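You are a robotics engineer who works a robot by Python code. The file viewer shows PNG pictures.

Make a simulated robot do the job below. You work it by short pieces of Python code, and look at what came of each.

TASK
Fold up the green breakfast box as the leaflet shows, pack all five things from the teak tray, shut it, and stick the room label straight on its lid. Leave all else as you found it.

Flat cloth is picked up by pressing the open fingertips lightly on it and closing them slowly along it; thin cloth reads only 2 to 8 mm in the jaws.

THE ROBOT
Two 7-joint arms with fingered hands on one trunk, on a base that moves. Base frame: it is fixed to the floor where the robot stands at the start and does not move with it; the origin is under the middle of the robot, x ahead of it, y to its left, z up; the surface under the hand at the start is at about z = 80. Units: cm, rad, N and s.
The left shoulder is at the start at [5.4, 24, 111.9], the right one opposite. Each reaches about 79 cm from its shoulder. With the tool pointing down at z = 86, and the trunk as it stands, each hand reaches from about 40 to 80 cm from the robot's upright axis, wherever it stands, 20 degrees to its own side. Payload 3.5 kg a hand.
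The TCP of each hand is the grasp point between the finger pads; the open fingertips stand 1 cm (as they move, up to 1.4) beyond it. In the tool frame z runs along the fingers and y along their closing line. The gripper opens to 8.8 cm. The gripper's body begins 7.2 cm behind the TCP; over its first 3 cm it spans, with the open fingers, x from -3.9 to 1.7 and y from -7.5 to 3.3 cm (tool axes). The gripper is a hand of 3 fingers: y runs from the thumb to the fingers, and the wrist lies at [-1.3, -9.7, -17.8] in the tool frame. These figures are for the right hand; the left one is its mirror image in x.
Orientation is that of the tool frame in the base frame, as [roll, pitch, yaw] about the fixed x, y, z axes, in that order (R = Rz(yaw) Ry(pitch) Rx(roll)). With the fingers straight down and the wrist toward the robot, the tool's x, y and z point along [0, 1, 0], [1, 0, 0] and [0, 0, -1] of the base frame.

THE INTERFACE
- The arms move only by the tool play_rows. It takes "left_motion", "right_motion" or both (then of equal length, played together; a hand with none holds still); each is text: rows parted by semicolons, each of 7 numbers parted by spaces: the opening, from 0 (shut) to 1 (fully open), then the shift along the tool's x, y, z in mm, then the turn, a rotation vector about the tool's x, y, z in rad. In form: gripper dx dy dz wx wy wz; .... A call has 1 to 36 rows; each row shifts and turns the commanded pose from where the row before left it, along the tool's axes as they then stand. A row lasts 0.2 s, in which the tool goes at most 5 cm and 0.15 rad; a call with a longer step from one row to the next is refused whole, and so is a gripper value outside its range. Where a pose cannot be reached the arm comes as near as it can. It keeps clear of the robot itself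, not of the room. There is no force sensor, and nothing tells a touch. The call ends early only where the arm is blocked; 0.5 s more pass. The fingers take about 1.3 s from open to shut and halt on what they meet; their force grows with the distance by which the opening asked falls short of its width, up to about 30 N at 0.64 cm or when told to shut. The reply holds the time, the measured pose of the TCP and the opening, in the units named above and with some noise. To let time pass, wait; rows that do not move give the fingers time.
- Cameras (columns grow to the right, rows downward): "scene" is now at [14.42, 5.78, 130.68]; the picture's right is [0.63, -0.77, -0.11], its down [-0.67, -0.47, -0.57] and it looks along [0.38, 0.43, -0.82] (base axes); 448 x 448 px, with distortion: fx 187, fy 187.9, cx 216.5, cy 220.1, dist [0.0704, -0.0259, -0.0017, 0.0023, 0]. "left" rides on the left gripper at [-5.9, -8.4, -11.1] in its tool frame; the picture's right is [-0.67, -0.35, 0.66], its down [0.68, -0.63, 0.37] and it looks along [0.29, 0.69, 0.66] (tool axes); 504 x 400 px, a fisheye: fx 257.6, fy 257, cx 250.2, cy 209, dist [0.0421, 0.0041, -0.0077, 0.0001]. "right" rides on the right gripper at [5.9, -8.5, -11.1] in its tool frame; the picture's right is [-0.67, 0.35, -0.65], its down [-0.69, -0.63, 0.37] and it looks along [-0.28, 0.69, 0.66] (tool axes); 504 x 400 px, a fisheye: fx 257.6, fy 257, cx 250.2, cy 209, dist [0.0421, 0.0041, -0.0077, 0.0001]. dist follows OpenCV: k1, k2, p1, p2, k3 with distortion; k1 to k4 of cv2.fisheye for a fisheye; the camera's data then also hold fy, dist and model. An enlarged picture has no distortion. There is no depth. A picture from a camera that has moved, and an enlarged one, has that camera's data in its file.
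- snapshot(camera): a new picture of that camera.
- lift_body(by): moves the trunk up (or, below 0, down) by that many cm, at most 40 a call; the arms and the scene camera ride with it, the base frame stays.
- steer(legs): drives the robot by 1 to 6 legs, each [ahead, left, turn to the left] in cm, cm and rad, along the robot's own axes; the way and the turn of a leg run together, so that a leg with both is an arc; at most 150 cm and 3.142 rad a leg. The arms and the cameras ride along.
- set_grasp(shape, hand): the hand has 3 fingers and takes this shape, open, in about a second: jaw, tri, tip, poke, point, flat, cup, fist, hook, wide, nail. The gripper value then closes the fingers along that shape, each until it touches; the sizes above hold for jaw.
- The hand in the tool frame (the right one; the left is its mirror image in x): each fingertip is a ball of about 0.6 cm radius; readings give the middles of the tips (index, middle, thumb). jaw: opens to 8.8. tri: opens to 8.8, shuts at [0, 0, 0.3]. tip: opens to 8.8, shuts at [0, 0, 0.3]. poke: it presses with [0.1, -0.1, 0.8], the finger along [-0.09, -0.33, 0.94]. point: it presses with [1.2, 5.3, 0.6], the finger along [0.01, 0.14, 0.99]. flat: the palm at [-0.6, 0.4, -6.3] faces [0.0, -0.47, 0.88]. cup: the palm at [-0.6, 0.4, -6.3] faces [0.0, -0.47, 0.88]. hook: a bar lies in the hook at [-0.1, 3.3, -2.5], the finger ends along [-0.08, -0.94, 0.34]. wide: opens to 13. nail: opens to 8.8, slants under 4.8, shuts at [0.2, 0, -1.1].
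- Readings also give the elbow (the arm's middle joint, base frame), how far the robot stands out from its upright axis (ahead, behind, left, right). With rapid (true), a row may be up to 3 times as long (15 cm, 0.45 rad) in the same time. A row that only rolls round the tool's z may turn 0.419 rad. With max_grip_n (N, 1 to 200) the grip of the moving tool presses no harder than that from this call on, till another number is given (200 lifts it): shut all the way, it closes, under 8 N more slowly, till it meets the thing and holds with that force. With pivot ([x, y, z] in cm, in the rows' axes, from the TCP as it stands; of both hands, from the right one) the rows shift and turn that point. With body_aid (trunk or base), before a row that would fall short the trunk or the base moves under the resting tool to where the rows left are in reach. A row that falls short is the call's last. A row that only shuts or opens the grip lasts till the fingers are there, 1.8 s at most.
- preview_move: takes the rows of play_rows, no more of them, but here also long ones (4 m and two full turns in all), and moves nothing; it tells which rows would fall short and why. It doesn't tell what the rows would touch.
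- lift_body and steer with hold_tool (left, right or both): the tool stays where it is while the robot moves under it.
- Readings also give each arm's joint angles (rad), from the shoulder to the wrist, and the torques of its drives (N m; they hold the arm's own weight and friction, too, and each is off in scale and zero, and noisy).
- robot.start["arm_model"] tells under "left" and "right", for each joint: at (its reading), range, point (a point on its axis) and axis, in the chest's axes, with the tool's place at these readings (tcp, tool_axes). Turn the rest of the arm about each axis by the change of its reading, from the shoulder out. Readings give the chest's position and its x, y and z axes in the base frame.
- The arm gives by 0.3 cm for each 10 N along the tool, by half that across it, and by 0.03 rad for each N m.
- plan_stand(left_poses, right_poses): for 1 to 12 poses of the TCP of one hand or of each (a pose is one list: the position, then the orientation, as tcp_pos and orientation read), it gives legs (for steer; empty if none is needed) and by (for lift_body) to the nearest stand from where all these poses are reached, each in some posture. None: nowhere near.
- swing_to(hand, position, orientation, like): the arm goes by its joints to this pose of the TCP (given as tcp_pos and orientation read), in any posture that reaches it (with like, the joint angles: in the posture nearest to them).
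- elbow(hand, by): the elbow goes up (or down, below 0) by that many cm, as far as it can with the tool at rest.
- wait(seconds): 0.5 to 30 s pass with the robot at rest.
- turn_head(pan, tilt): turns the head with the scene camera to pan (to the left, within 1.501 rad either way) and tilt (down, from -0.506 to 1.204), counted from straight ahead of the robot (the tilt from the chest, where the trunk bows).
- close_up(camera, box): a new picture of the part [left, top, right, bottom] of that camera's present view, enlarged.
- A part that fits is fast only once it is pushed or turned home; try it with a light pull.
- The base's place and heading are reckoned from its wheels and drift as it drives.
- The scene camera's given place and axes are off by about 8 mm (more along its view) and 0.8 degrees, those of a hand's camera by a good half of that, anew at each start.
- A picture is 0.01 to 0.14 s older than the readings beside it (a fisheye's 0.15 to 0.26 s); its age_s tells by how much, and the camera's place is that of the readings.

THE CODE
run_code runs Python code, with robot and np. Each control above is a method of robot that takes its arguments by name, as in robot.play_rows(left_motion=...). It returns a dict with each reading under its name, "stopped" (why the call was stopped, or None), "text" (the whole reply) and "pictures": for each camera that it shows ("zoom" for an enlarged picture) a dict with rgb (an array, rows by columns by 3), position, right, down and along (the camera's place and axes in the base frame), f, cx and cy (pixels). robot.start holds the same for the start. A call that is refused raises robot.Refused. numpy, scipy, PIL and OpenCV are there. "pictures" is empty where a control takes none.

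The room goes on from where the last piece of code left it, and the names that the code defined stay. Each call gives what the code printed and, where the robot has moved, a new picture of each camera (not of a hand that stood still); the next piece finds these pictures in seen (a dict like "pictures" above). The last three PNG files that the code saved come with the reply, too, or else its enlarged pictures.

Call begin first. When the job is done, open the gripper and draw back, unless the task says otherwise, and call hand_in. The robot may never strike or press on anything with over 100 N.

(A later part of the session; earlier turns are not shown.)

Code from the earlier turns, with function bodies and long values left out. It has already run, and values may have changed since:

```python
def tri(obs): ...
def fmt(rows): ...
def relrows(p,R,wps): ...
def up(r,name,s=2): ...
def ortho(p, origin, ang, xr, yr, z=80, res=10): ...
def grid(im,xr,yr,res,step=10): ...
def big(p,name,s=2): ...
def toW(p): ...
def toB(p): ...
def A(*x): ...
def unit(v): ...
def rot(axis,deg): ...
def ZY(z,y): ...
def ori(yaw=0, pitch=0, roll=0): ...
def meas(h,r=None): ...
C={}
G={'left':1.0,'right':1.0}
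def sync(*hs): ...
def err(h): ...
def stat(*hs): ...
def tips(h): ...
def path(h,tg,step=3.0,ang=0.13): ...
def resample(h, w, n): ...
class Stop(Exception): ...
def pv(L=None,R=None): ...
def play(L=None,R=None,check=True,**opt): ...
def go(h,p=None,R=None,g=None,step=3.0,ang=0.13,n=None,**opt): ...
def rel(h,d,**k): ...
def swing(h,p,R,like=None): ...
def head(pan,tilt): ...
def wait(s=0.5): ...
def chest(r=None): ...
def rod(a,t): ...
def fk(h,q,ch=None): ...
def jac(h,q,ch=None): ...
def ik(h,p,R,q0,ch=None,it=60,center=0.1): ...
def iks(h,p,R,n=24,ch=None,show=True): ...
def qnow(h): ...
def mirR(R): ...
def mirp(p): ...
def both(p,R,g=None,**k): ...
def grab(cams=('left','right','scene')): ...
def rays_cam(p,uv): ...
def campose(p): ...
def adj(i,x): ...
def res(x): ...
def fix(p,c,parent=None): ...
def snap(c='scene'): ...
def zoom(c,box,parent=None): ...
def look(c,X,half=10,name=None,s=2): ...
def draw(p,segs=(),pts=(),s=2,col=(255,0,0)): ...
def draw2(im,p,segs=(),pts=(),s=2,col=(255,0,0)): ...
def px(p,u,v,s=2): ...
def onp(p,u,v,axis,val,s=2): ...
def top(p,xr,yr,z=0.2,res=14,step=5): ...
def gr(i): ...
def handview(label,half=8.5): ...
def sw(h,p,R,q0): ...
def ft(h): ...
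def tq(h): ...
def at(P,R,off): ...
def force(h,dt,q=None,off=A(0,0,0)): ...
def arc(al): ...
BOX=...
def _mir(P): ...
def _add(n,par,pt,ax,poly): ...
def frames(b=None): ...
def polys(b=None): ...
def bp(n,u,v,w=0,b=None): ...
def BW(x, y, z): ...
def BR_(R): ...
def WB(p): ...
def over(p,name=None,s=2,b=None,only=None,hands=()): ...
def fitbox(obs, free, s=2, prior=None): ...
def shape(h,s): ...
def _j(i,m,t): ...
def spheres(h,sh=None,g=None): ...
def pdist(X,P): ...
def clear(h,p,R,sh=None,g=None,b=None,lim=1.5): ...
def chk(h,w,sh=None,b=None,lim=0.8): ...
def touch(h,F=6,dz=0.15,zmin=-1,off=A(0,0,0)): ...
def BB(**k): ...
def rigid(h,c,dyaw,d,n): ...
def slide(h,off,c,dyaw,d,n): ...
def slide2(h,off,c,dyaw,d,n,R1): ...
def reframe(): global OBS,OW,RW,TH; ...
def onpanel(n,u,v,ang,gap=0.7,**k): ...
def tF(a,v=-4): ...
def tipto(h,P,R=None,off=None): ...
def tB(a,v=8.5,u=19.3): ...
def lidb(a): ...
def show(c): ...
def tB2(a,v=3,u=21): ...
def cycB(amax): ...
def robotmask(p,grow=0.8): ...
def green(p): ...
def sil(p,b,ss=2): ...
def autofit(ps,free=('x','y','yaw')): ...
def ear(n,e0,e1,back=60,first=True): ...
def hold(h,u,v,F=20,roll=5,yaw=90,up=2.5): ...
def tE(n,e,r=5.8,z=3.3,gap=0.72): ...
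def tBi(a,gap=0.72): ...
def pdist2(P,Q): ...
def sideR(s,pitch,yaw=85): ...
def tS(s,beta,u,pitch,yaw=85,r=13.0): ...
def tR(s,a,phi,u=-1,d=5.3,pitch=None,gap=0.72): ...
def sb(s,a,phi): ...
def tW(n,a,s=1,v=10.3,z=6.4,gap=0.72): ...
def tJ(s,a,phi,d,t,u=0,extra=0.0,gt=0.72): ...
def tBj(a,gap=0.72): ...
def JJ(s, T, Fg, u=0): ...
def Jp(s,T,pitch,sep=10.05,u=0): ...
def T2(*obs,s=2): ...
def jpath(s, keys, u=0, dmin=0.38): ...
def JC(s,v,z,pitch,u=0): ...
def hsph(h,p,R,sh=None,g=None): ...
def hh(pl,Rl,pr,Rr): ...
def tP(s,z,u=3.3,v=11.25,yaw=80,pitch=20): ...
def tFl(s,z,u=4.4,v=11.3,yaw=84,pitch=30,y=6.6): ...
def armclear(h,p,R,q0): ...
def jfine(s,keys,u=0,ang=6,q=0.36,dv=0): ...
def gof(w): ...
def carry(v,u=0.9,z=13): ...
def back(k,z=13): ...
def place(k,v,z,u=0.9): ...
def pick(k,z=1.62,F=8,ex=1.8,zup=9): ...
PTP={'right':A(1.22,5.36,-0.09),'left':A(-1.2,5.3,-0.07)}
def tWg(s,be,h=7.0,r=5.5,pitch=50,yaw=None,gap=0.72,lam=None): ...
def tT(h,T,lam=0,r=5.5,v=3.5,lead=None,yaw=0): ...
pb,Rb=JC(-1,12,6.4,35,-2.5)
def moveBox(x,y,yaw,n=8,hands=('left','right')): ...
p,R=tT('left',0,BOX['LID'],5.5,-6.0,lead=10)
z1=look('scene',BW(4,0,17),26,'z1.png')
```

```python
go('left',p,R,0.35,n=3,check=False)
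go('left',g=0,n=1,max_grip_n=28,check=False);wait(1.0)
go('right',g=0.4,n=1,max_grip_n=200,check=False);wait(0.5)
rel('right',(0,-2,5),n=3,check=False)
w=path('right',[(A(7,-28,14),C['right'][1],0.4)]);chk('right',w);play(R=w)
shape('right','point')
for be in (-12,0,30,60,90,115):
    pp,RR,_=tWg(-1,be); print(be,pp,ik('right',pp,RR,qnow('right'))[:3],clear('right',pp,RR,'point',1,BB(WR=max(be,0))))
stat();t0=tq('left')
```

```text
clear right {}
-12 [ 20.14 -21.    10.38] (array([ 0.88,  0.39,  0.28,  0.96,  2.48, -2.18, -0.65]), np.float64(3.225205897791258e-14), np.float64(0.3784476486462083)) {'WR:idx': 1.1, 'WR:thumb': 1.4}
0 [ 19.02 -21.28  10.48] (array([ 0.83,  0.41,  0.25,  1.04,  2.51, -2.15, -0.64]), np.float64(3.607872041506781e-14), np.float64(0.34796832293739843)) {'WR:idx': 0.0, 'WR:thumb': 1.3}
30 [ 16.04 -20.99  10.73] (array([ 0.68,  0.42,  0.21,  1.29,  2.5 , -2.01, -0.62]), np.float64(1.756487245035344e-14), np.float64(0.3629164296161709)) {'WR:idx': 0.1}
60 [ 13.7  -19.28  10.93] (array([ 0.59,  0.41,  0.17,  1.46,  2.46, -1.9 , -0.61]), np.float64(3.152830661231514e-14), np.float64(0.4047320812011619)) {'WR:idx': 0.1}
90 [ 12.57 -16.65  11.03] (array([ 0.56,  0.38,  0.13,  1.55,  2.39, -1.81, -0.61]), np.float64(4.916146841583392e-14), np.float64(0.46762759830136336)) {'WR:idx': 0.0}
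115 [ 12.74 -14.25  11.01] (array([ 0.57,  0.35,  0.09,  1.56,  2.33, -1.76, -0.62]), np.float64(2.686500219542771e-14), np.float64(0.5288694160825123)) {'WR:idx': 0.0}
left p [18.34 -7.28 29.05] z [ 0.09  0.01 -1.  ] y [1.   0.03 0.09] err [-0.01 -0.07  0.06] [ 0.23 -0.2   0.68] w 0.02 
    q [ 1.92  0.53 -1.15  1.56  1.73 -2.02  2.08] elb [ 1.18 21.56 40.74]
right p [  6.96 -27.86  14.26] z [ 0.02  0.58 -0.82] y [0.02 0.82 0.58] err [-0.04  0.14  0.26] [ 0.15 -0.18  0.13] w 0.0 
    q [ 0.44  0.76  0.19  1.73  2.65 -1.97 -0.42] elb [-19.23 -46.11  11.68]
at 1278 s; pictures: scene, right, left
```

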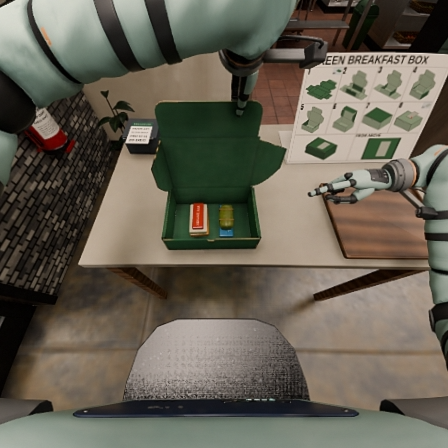

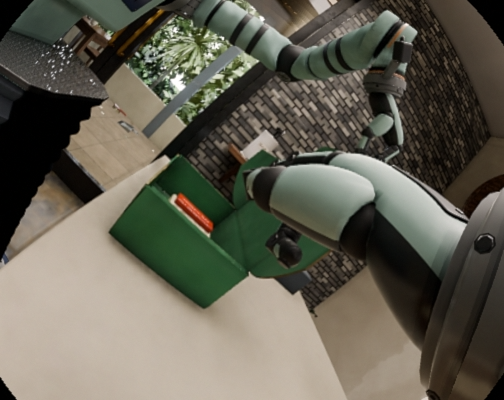

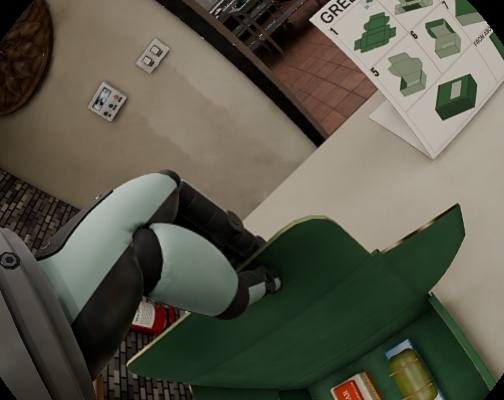

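```python
pp,RR,_=tWg(-1,-14)
w=path('right',[(pp+A(-3,-5,1),RR,1),(pp+A(0.5,-3,0),RR,1),(pp,RR,1)]);chk('right',w);play(R=w)
t0=tq('left');print(err('left'))
z1=look('scene',BW(4,0,17),26,'z0.png');over(z1,'z0.png')
d=-bp('T',36,0,0)+bp('B',7.8,0,0); d/=np.linalg.norm(d);print(d)
for k in range(2):
    rel('left',0.45*d,n=2,check=False);print(force('left',tq('left')-t0),err('left')[0])
z1=look('scene',BW(4,0,17),26,'z1.png');over(z1,'z1.png')
over(snap('right'),'r.png')
```

```text
clear right {}
(array([-0.02, -0.07,  0.06]), array([ 0.23, -0.26,  0.73]))
[-0.08 -0.   -1.  ]
[-1.16  1.03 -9.37] [ 0.05 -0.02  0.38]
[ -3.95   5.05 -21.93] [-0.1  -0.01  0.76]
at 1282 s; pictures: scene, right, z0.png, z1.png, r.png
```

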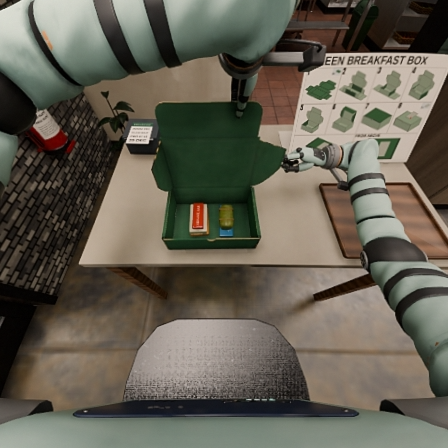

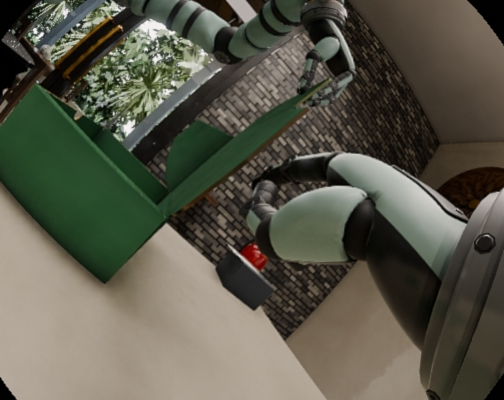

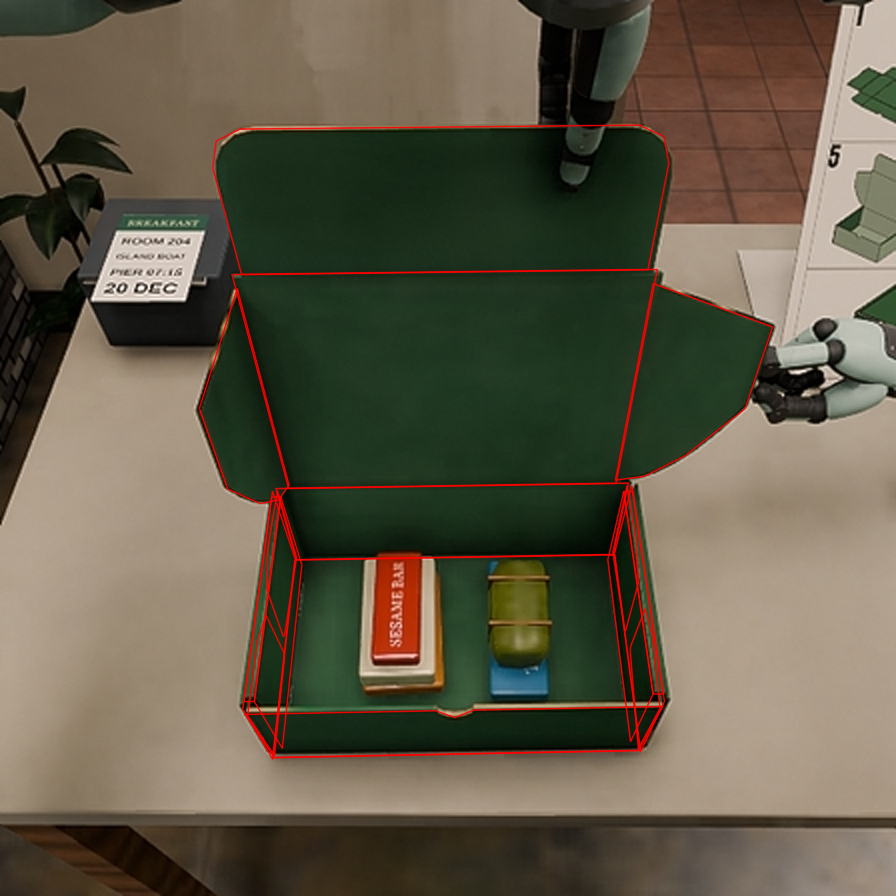

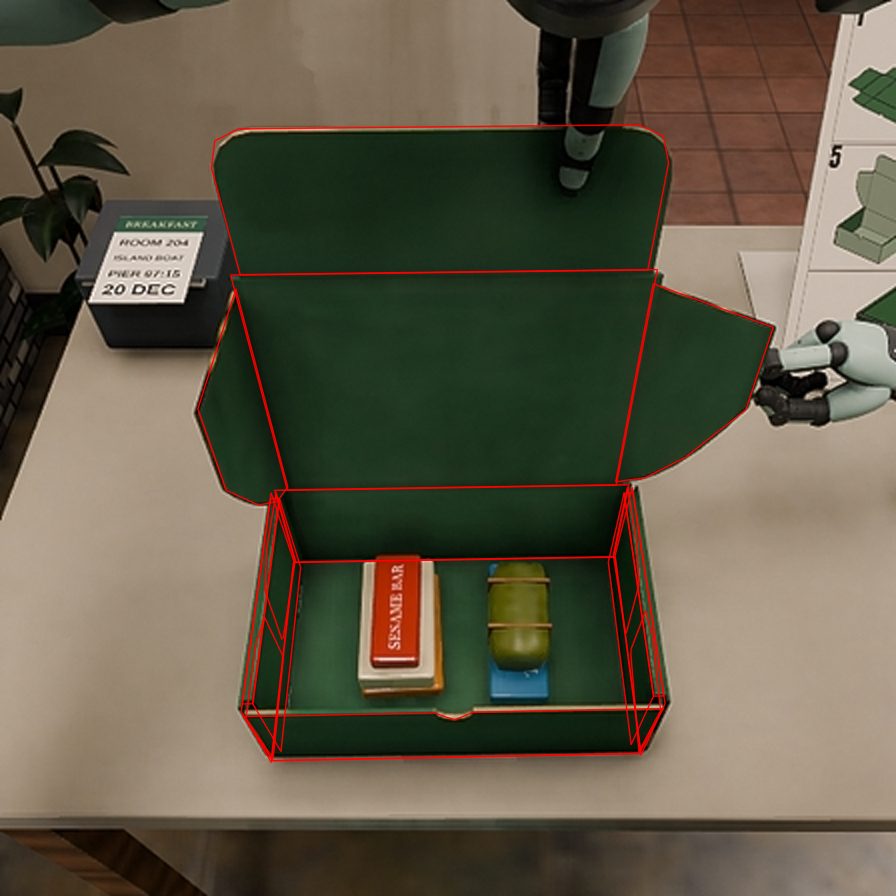

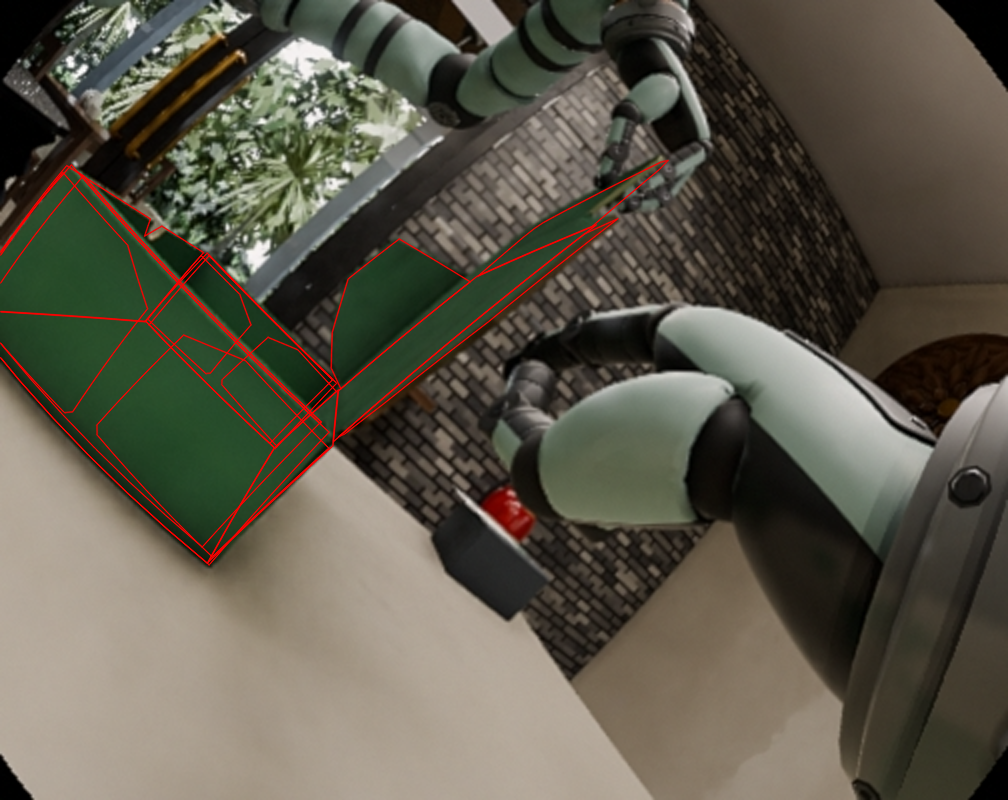

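```python
r0=tq('right')
def wing(s,angs):
    h='left' if s>0 else 'right'
    w=path(h,[tWg(s,a)+(1,) for a in angs]); play(**{('L' if s>0 else 'R'):w})
wing(-1,[-8,-2,4,10,16,22,28,35])
print('R',force('right',tq('right')-r0,off=PTP['right']),err('right')[0]);print('L',force('left',tq('left')-t0),err('left')[0])
BOX['WR']=30
z1=look('scene',BW(4,0,17),26,'z1.png');autofit([z1],free=('x','y','yaw'));autofit([z1],free=('WR',));over(z1,'z1.png')
over(snap('right'),'r.png')
```

```text
R [-5.67 -1.59 -0.6 ] [-0.12 -0.08  0.23]
L [ -3.66   4.77 -20.87] [-0.09 -0.02  0.75]
fit {'x': 7.67, 'y': -1.33, 'yaw': 0.02}
fit {'WR': 36.94}
at 1284 s; pictures: scene, right, z1.png, r.png
```

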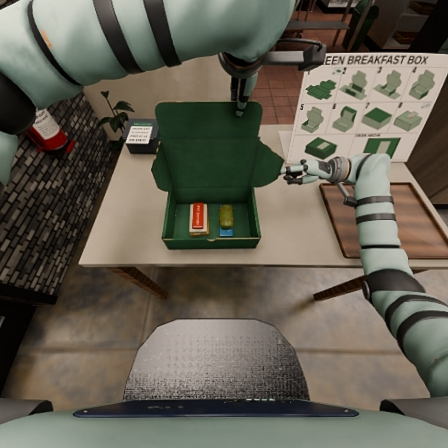

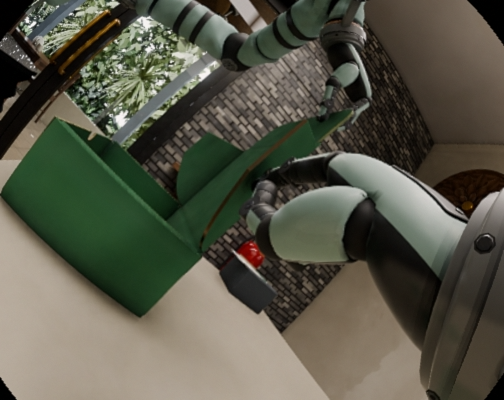

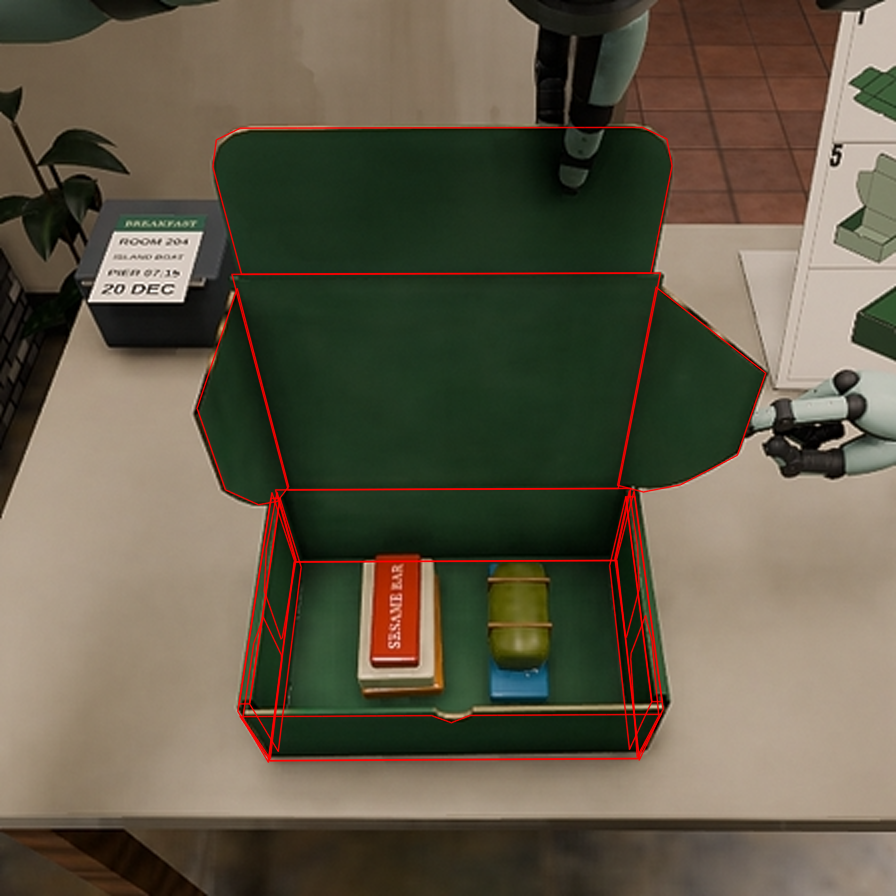

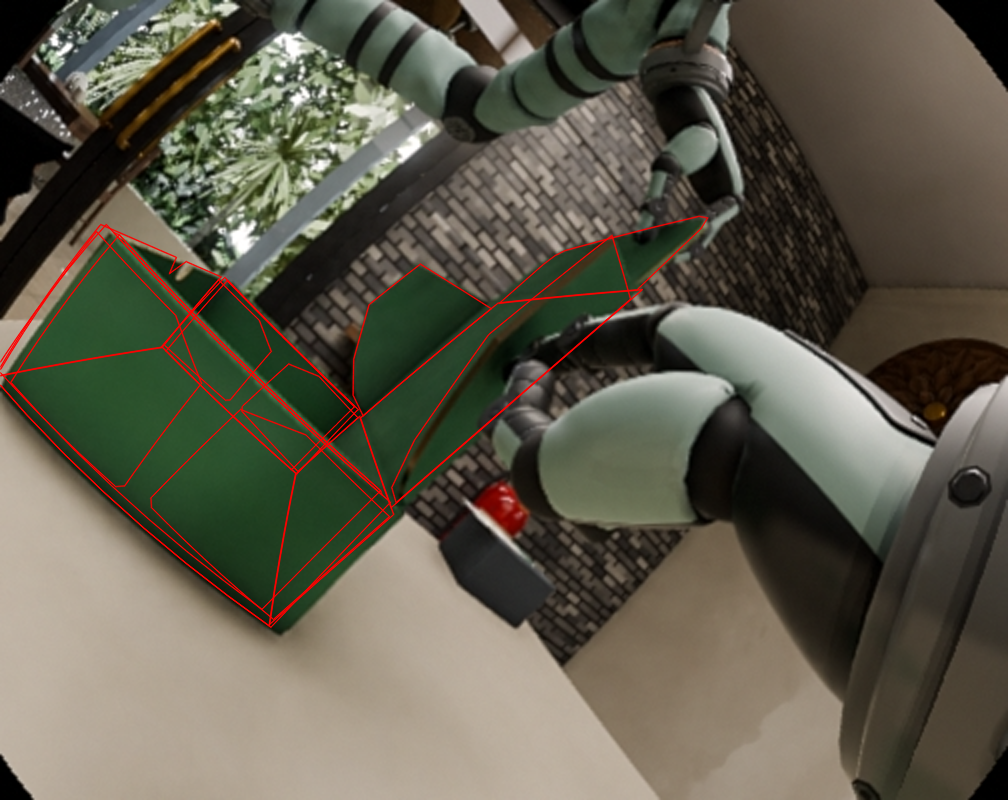

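```python
BOX.update(x=7.9,y=-1.37,yaw=0.87)
wing(-1,[42,50,58,66,74,82,90])
print('R',force('right',tq('right')-r0,off=PTP['right']),err('right')[0]);print('L',force('left',tq('left')-t0),err('left')[0])
wing(-1,[97,104,110,114,117])
print('R',force('right',tq('right')-r0,off=PTP['right']),err('right')[0])
BOX['WR']=115
z1=look('scene',BW(4,0,17),26,'z0.png');autofit([z1],free=('WR',));over(z1,'z0.png')
wing(-1,[108,100,92,84,76,68,60])
print('R',force('right',tq('right')-r0,off=PTP['right']),err('right')[0])
BOX['WR']=82
z1=look('scene',BW(4,0,17),26,'z1.png');autofit([z1],free=('WR','WL'));over(z1,'z1.png')
over(snap('left'),'l.png')
```

```text
R [-3.19 -0.47 -0.22] [-0.23  0.06  0.27]
L [ -3.99   4.62 -20.45] [-0.09 -0.01  0.75]
R [-1.93  1.79 -1.42] [-0.29  0.21  0.17]
fit {'WR': 115.0}
R [-1.91 -1.53 -0.7 ] [-0.12 -0.04  0.06]
fit {'WR': 77.99, 'WL': 78.78}
at 1289 s; pictures: scene, right, z0.png, z1.png, l.png
```

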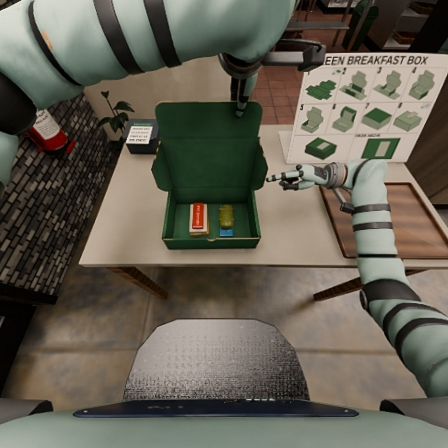

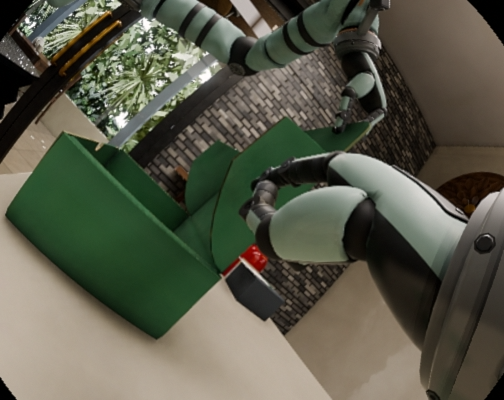

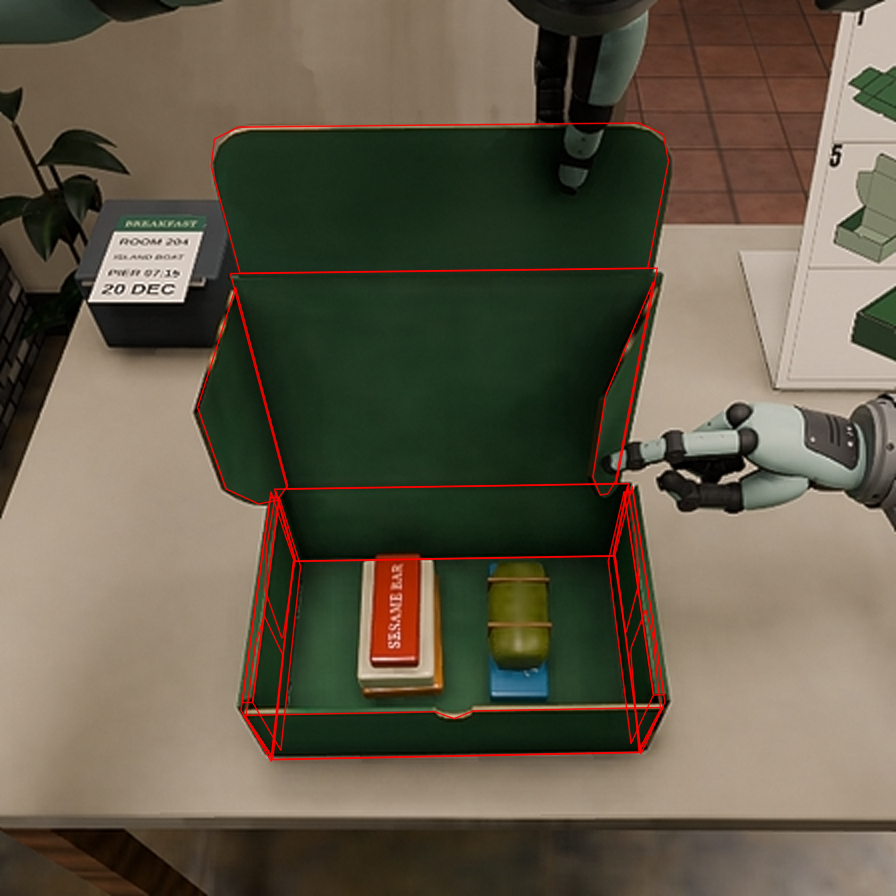

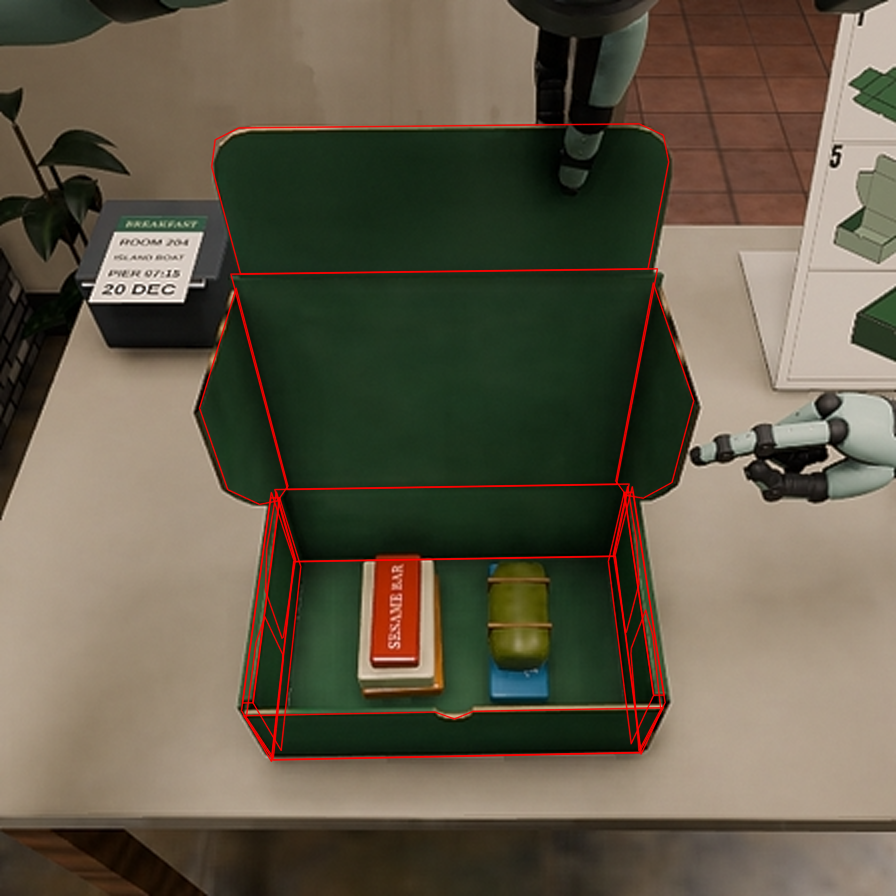

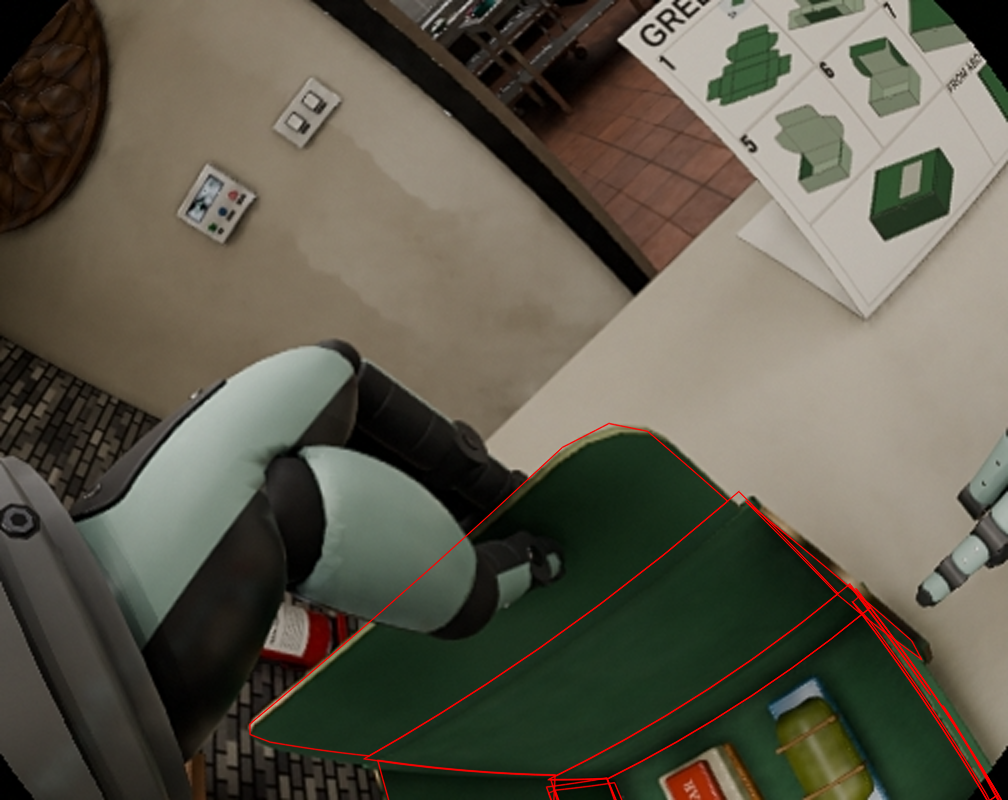

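```python
BOX.update(WR=77,WL=77.5)
rel('right',(-4,-7,3),n=3)
pm,Rm=meas('left')[:2]
print(WB(pm+Rm@A(0,0,0.3)), WB(bp('T',36.63,-6,0,BB(T=2,LID=0))))
q=qnow('left')
for T in (0,15,30,45,60,75,90,100,108):
    p,R=tT('left',T,np.interp(T,[0,60],[0,2]),5.5,-5.9)
    q,e1,e2,_=ik('left',p,R,q)
    print(T,p,q,round(e1,2),round(e2,2),clear('left',p,R,'jaw',0,BB(T=T,LID=2),lim=3))
print(robot.start['arm_model']['left']['range'])
```

```text
[10.2  -6.   28.54] [10.06 -6.   28.72]
0 [18.19 -7.11 29.  ] [ 2.07  0.6  -1.39  1.62  1.71 -1.76  2.07] 0.0 0.9 {'T:idx': 0.6, 'T:mid': 0.6, 'T:thumb': -0.7}
15 [16.53 -7.14 28.92] [ 2.09  0.62 -1.43  1.79  1.58 -1.82  2.27] 0.0 0.72 {'T:idx': 0.4, 'T:mid': 0.4, 'T:thumb': -0.6}
30 [14.93 -7.16 28.43] [ 2.04  0.59 -1.45  1.97  1.42 -2.05  2.55] 0.0 0.45 {'T:idx': 0.2, 'T:mid': 0.2, 'T:thumb': -0.4}
45 [13.51 -7.19 27.57] [ 1.25  0.19 -0.86  2.05  0.62 -2.47  1.97] 0.0 0.39 {'T:idx': 0.0, 'T:mid': 0.0, 'T:thumb': -0.2}
60 [12.37 -7.2  26.4 ] [ 0.88 -0.01 -0.82  2.08 -0.23 -1.9   1.38] 0.0 0.39 {'T:idx': -0.1, 'T:mid': -0.1, 'T:thumb': -0.0}
75 [11.73 -7.21 25.05] [ 0.77  0.04 -0.91  2.06 -0.56 -1.67  1.42] 0.0 0.44 {'T:idx': -0.1, 'T:mid': -0.1, 'T:thumb': -0.0}
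90 [11.46 -7.22 23.58] [ 0.7   0.09 -0.98  1.98 -0.88 -1.5   1.55] 0.0 0.49 {'T:idx': -0.1, 'T:mid': -0.1, 'T:thumb': -0.0}
100 [11.5  -7.22 22.59] [ 0.66  0.11 -1.    1.9  -1.09 -1.43  1.69] 0.0 0.51 {'T:idx': -0.1, 'T:mid': -0.1, 'T:thumb': -0.0}
108 [11.65 -7.21 21.81] [ 0.66  0.12 -1.01  1.82 -1.23 -1.42  1.82] 0.0 0.53 {'F:wrist': 3.0, 'F:cam': 2.5, 'FR:cam': 2.8, 'R:cam': 2.3, 'R1:cam': 2.4, 'R2:cam': 2.4, 'T:idx': -0.1, 'T:mid': -0.1, 'T:thumb': -0.0}
[[-1.15192, 2.96706], [-0.40143, 2.56563], [-2.56563, 2.56563], [0.03491, 2.51327], [-2.86234, 2.86234], [-2.86234, 2.86234], [-3.00197, 3.00197]]
at 1290 s; pictures: scene, right
```

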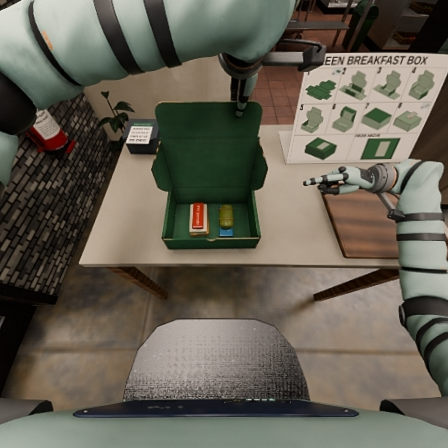

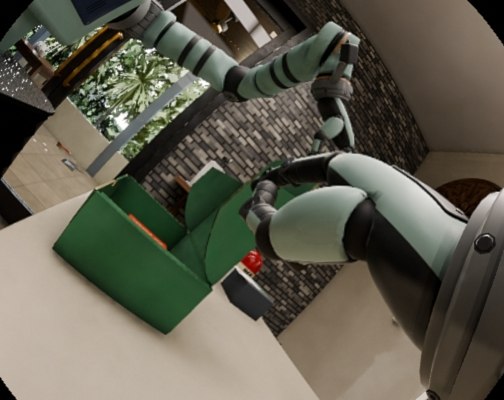

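```python
import inspect
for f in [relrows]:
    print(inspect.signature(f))
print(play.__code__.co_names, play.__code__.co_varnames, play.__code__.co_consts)
def tuckpath(Ts,v=-5.9,r=5.45):
    tg=[]
    for T in Ts:
        p,R=tT('left',T,np.interp(T,[0,60],[0,2]),r,v)
        tg.append((p+A(0.12,-0.1,0),R,0,1))
    return tg
w=path('left',tuckpath([4,8,12,17,22,28,34,40,46,52,58,64,70,76,82,88,94,100,105]))
print(len(w),w[0])
```

```text
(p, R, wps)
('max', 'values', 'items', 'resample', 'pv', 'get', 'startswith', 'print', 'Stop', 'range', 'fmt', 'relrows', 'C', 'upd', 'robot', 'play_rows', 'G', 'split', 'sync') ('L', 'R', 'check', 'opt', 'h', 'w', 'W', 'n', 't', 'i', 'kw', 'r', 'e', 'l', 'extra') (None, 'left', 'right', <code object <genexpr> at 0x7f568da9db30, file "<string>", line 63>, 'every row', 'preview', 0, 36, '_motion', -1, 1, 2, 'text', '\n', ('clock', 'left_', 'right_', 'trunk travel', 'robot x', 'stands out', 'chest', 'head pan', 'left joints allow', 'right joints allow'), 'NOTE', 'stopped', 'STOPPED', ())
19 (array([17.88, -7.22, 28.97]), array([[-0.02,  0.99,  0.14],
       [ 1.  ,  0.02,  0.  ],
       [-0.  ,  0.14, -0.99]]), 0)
at 1290 s; pictures: none, as the robot has not moved
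```

```python
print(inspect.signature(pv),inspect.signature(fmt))
rows=fmt(relrows(*C['left'],w)) if True else None
print(rows[:200])
r=robot.preview_move(left_motion=rows);print(r['text'])
```

```text
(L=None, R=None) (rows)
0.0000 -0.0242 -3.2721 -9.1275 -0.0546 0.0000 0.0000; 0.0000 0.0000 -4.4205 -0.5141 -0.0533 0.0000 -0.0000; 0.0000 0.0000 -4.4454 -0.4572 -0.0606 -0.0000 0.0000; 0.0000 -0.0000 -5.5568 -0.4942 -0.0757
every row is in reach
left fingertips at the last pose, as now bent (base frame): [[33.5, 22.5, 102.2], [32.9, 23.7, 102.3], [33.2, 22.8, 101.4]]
at 1290 s; pictures: scene
```

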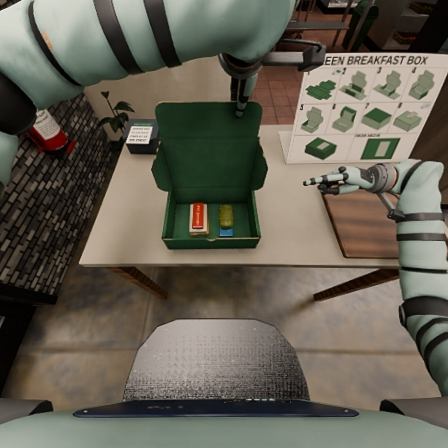

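```python
def tuckpath(Ts,v=-5.9,r=5.4):
    tg=[]
    for T in Ts:
        p,R=tT('left',T,np.interp(T,[0,60],[0,2]),r,v)
        tg.append((p+A(0.12,-0.1,-0.35),R,0,1))
    return tg
play(L=path('left',tuckpath([5,8,12,16,20,24,28,32,36,40])),max_grip_n=20)
stat()
BOX.update(T=40,LID=1.3)
pr=snap('right');over(pr,'r.png')
z1=look('scene',BW(4,0,17),26,'z1.png');over(z1,'z1.png')
```

```text
left p [13.83 -7.45 28.37] z [ 0.64  0.01 -0.77] y [0.77 0.02 0.64] err [-0.31 -0.17  0.91] [-0.04 -0.85  0.28] w 0.02 
    q [ 1.96  0.53 -1.42  2.03  1.36 -2.34  2.73] elb [ 0.84 21.15 41.23]
right p [  9.54 -26.07  13.96] z [ 0.06  0.76 -0.64] y [0.04 0.64 0.77] err [-0.2   0.21  0.03] [ 0.04 -0.23  0.14] w 0.0 
    q [ 0.47  0.62  0.21  1.56  2.7  -1.92 -0.56] elb [-17.99 -43.06   9.4 ]
at 1293 s; pictures: scene, left, r.png, z1.png
```

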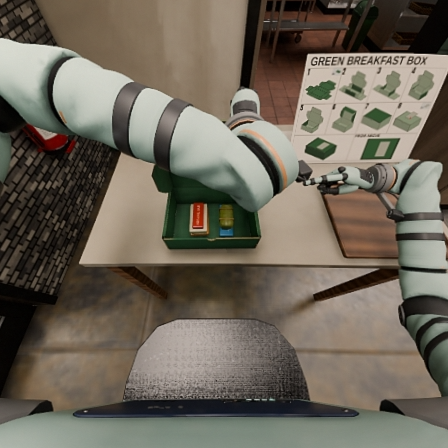

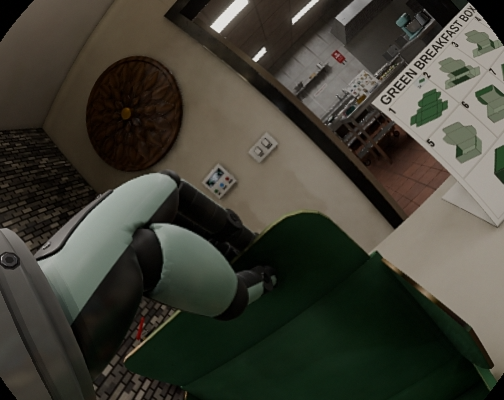

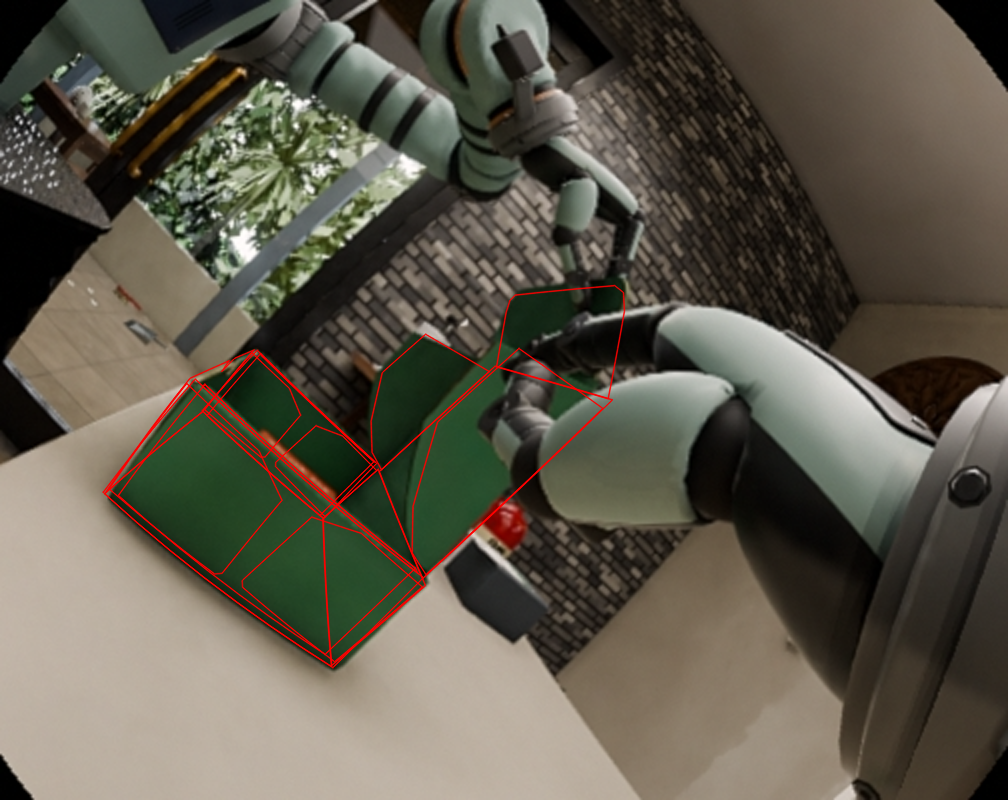

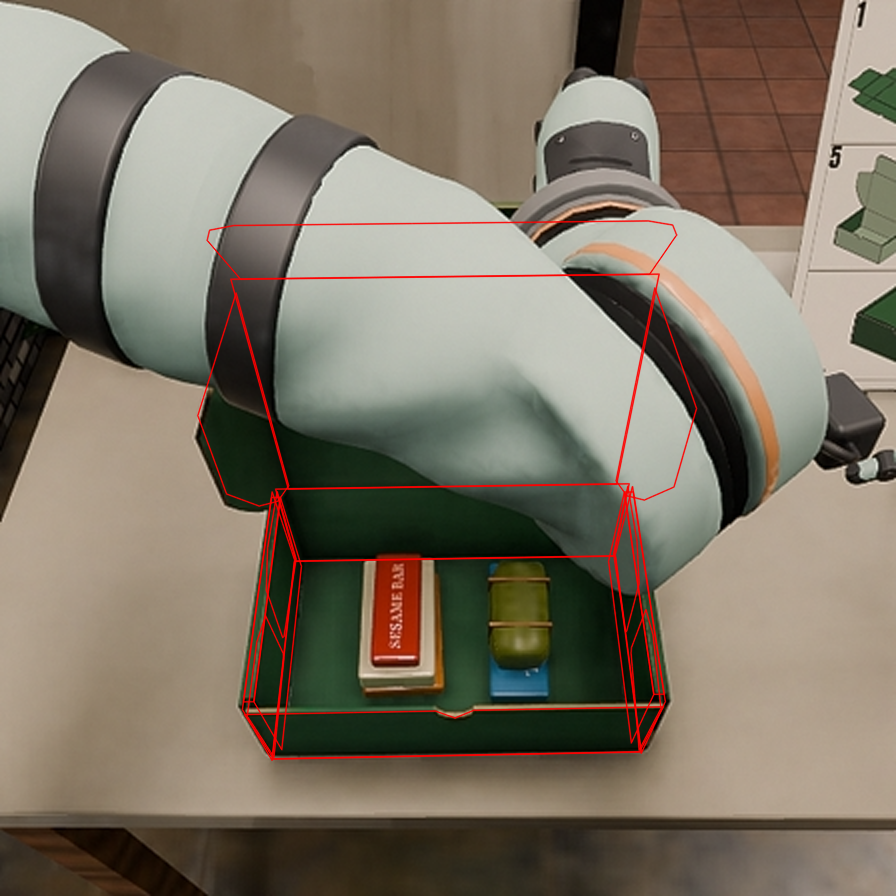

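```python
pl=snap('left')
BOX.update(T=28,LID=5)
autofit([pl,pr],free=('T','LID'))
over(pl,'l.png');over(pr,'r.png')
pm,Rm=meas('left')[:2]
print(WB(pm+Rm@A(0,0,0.3)), WB(bp('T',36.55,-6,0)))
```

```text
fit {'T': 24.84, 'LID': 6.55}
[ 6.03 -6.17 28.14] [ 5.58 -6.   28.11]
at 1293 s; pictures: l.png, r.png
```

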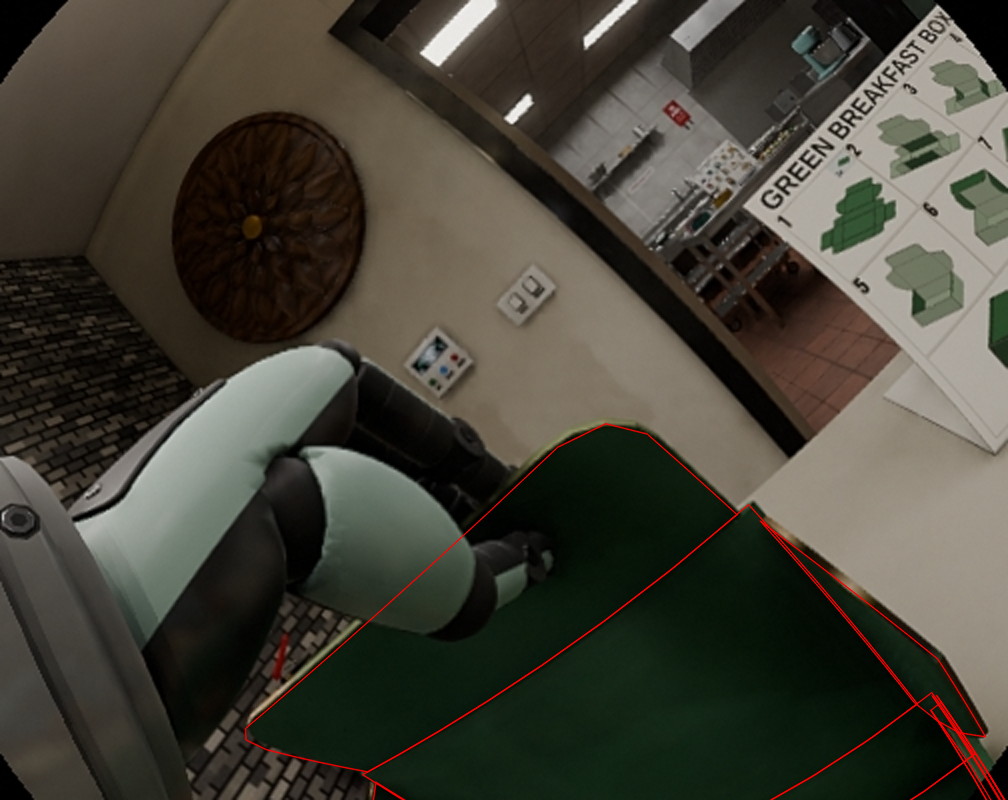

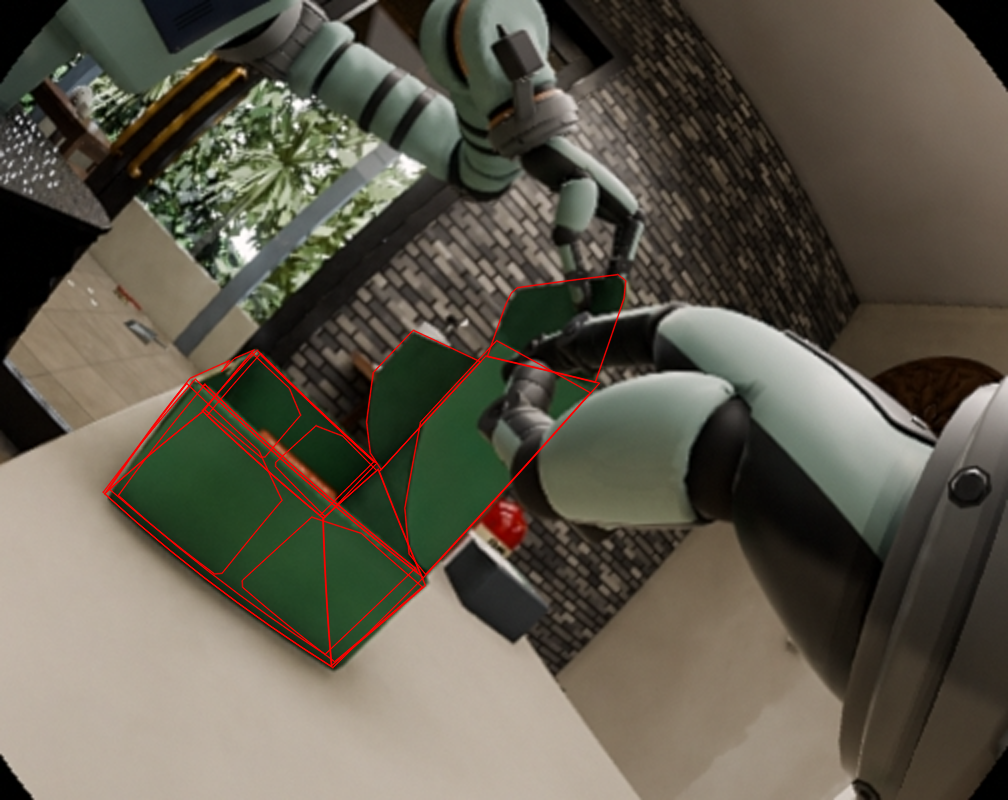

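```python
def tuckpath(Ts,v=-5.9,r=5.4,lag=None):
    tg=[]
    for T in Ts:
        p,R=tT('left',T,2,r,v,lead=np.interp(T,[40,50,70,90,108],[2,-3,-6,-10,-16]))
        tg.append((p+A(0.35,-0.1,-0.35),R,0,1))
    return tg
play(L=path('left',tuckpath([43,46,49,52,55,58,61,64,67,70])))
stat()
BOX.update(T=62,LID=4)
pr=snap('right');pl=snap('left');autofit([pl,pr],free=('T','LID'))
over(pl,'l.png');over(pr,'r.png')
```

```text
left p [12.15 -7.31 25.46] z [ 0.88  0.03 -0.47] y [0.47 0.01 0.88] err [-0.2   0.    0.33] [ 0.18 -0.37  0.68] w 0.02 
    q [ 1.59  0.38 -1.44  2.08  1.   -2.89  2.92] elb [ 1.52 20.28 28.52]
right p [  9.72 -26.09  14.03] z [ 0.05  0.76 -0.64] y [0.04 0.64 0.77] err [-0.02  0.2   0.1 ] [ 0.04 -0.18  0.2 ] w 0.0 
    q [ 0.47  0.62  0.21  1.57  2.7  -1.91 -0.56] elb [-17.97 -43.11   9.34]
fit {'T': 74.31, 'LID': 0.35}
at 1295 s; pictures: scene, left, l.png, r.png
```

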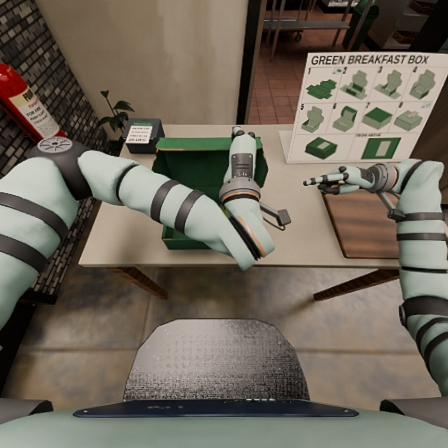

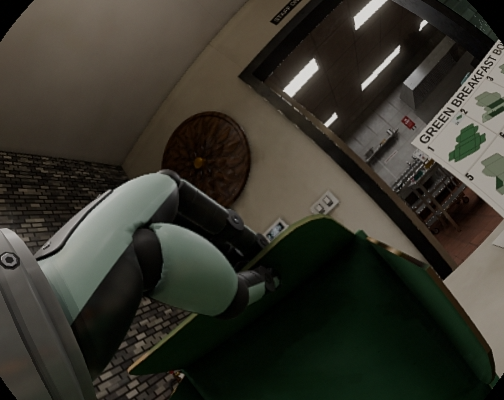

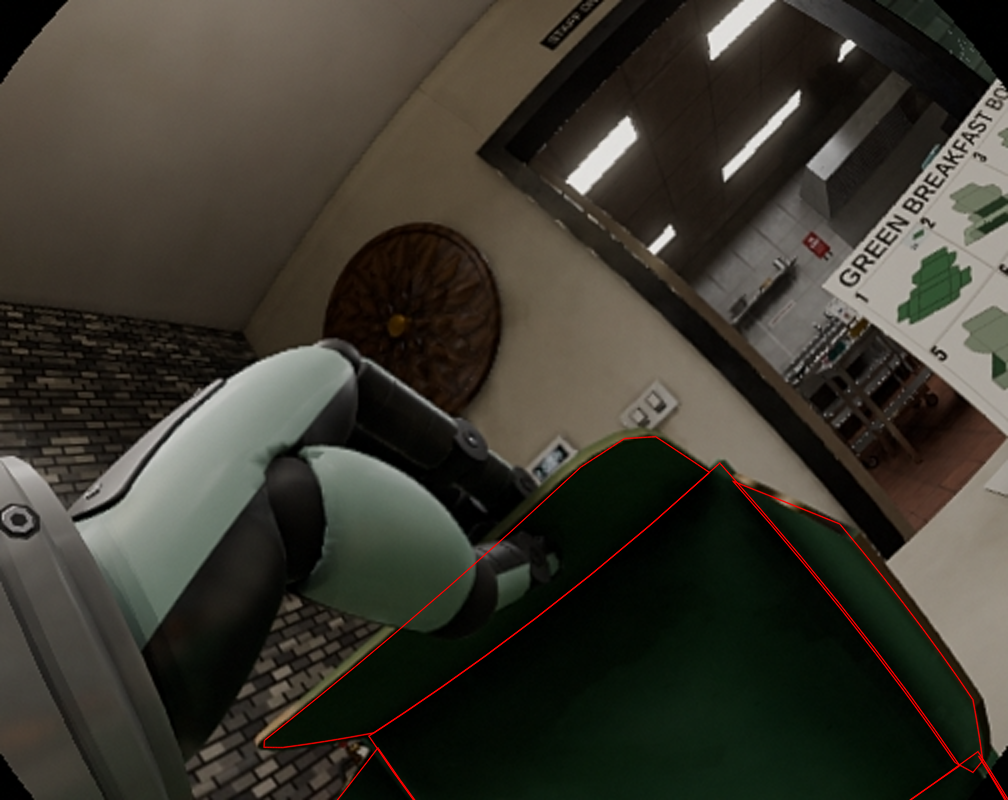

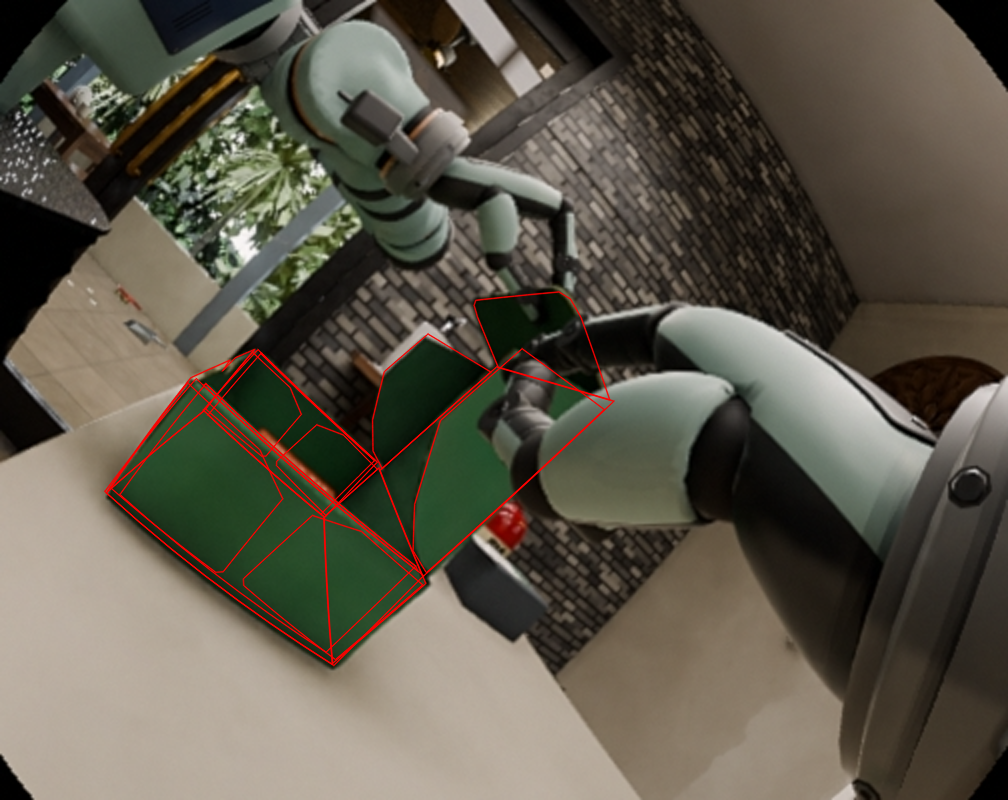

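```python
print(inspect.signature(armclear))
play(L=path('left',tuckpath([73,76,79,82,85])))
stat()
BOX.update(T=88,LID=0.5)
pr=snap('right');pl=snap('left');autofit([pl,pr],free=('T','LID'))
over(pl,'l.png');over(pr,'r.png')
```

```text
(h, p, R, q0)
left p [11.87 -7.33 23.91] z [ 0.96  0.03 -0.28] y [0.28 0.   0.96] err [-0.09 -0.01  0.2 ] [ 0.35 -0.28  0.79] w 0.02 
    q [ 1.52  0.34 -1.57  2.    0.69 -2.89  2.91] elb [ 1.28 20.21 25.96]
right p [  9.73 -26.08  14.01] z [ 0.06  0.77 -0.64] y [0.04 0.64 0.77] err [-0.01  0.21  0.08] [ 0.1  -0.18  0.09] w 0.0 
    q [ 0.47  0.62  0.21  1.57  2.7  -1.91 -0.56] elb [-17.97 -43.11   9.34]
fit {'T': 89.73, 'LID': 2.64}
at 1297 s; pictures: scene, left, l.png, r.png
```

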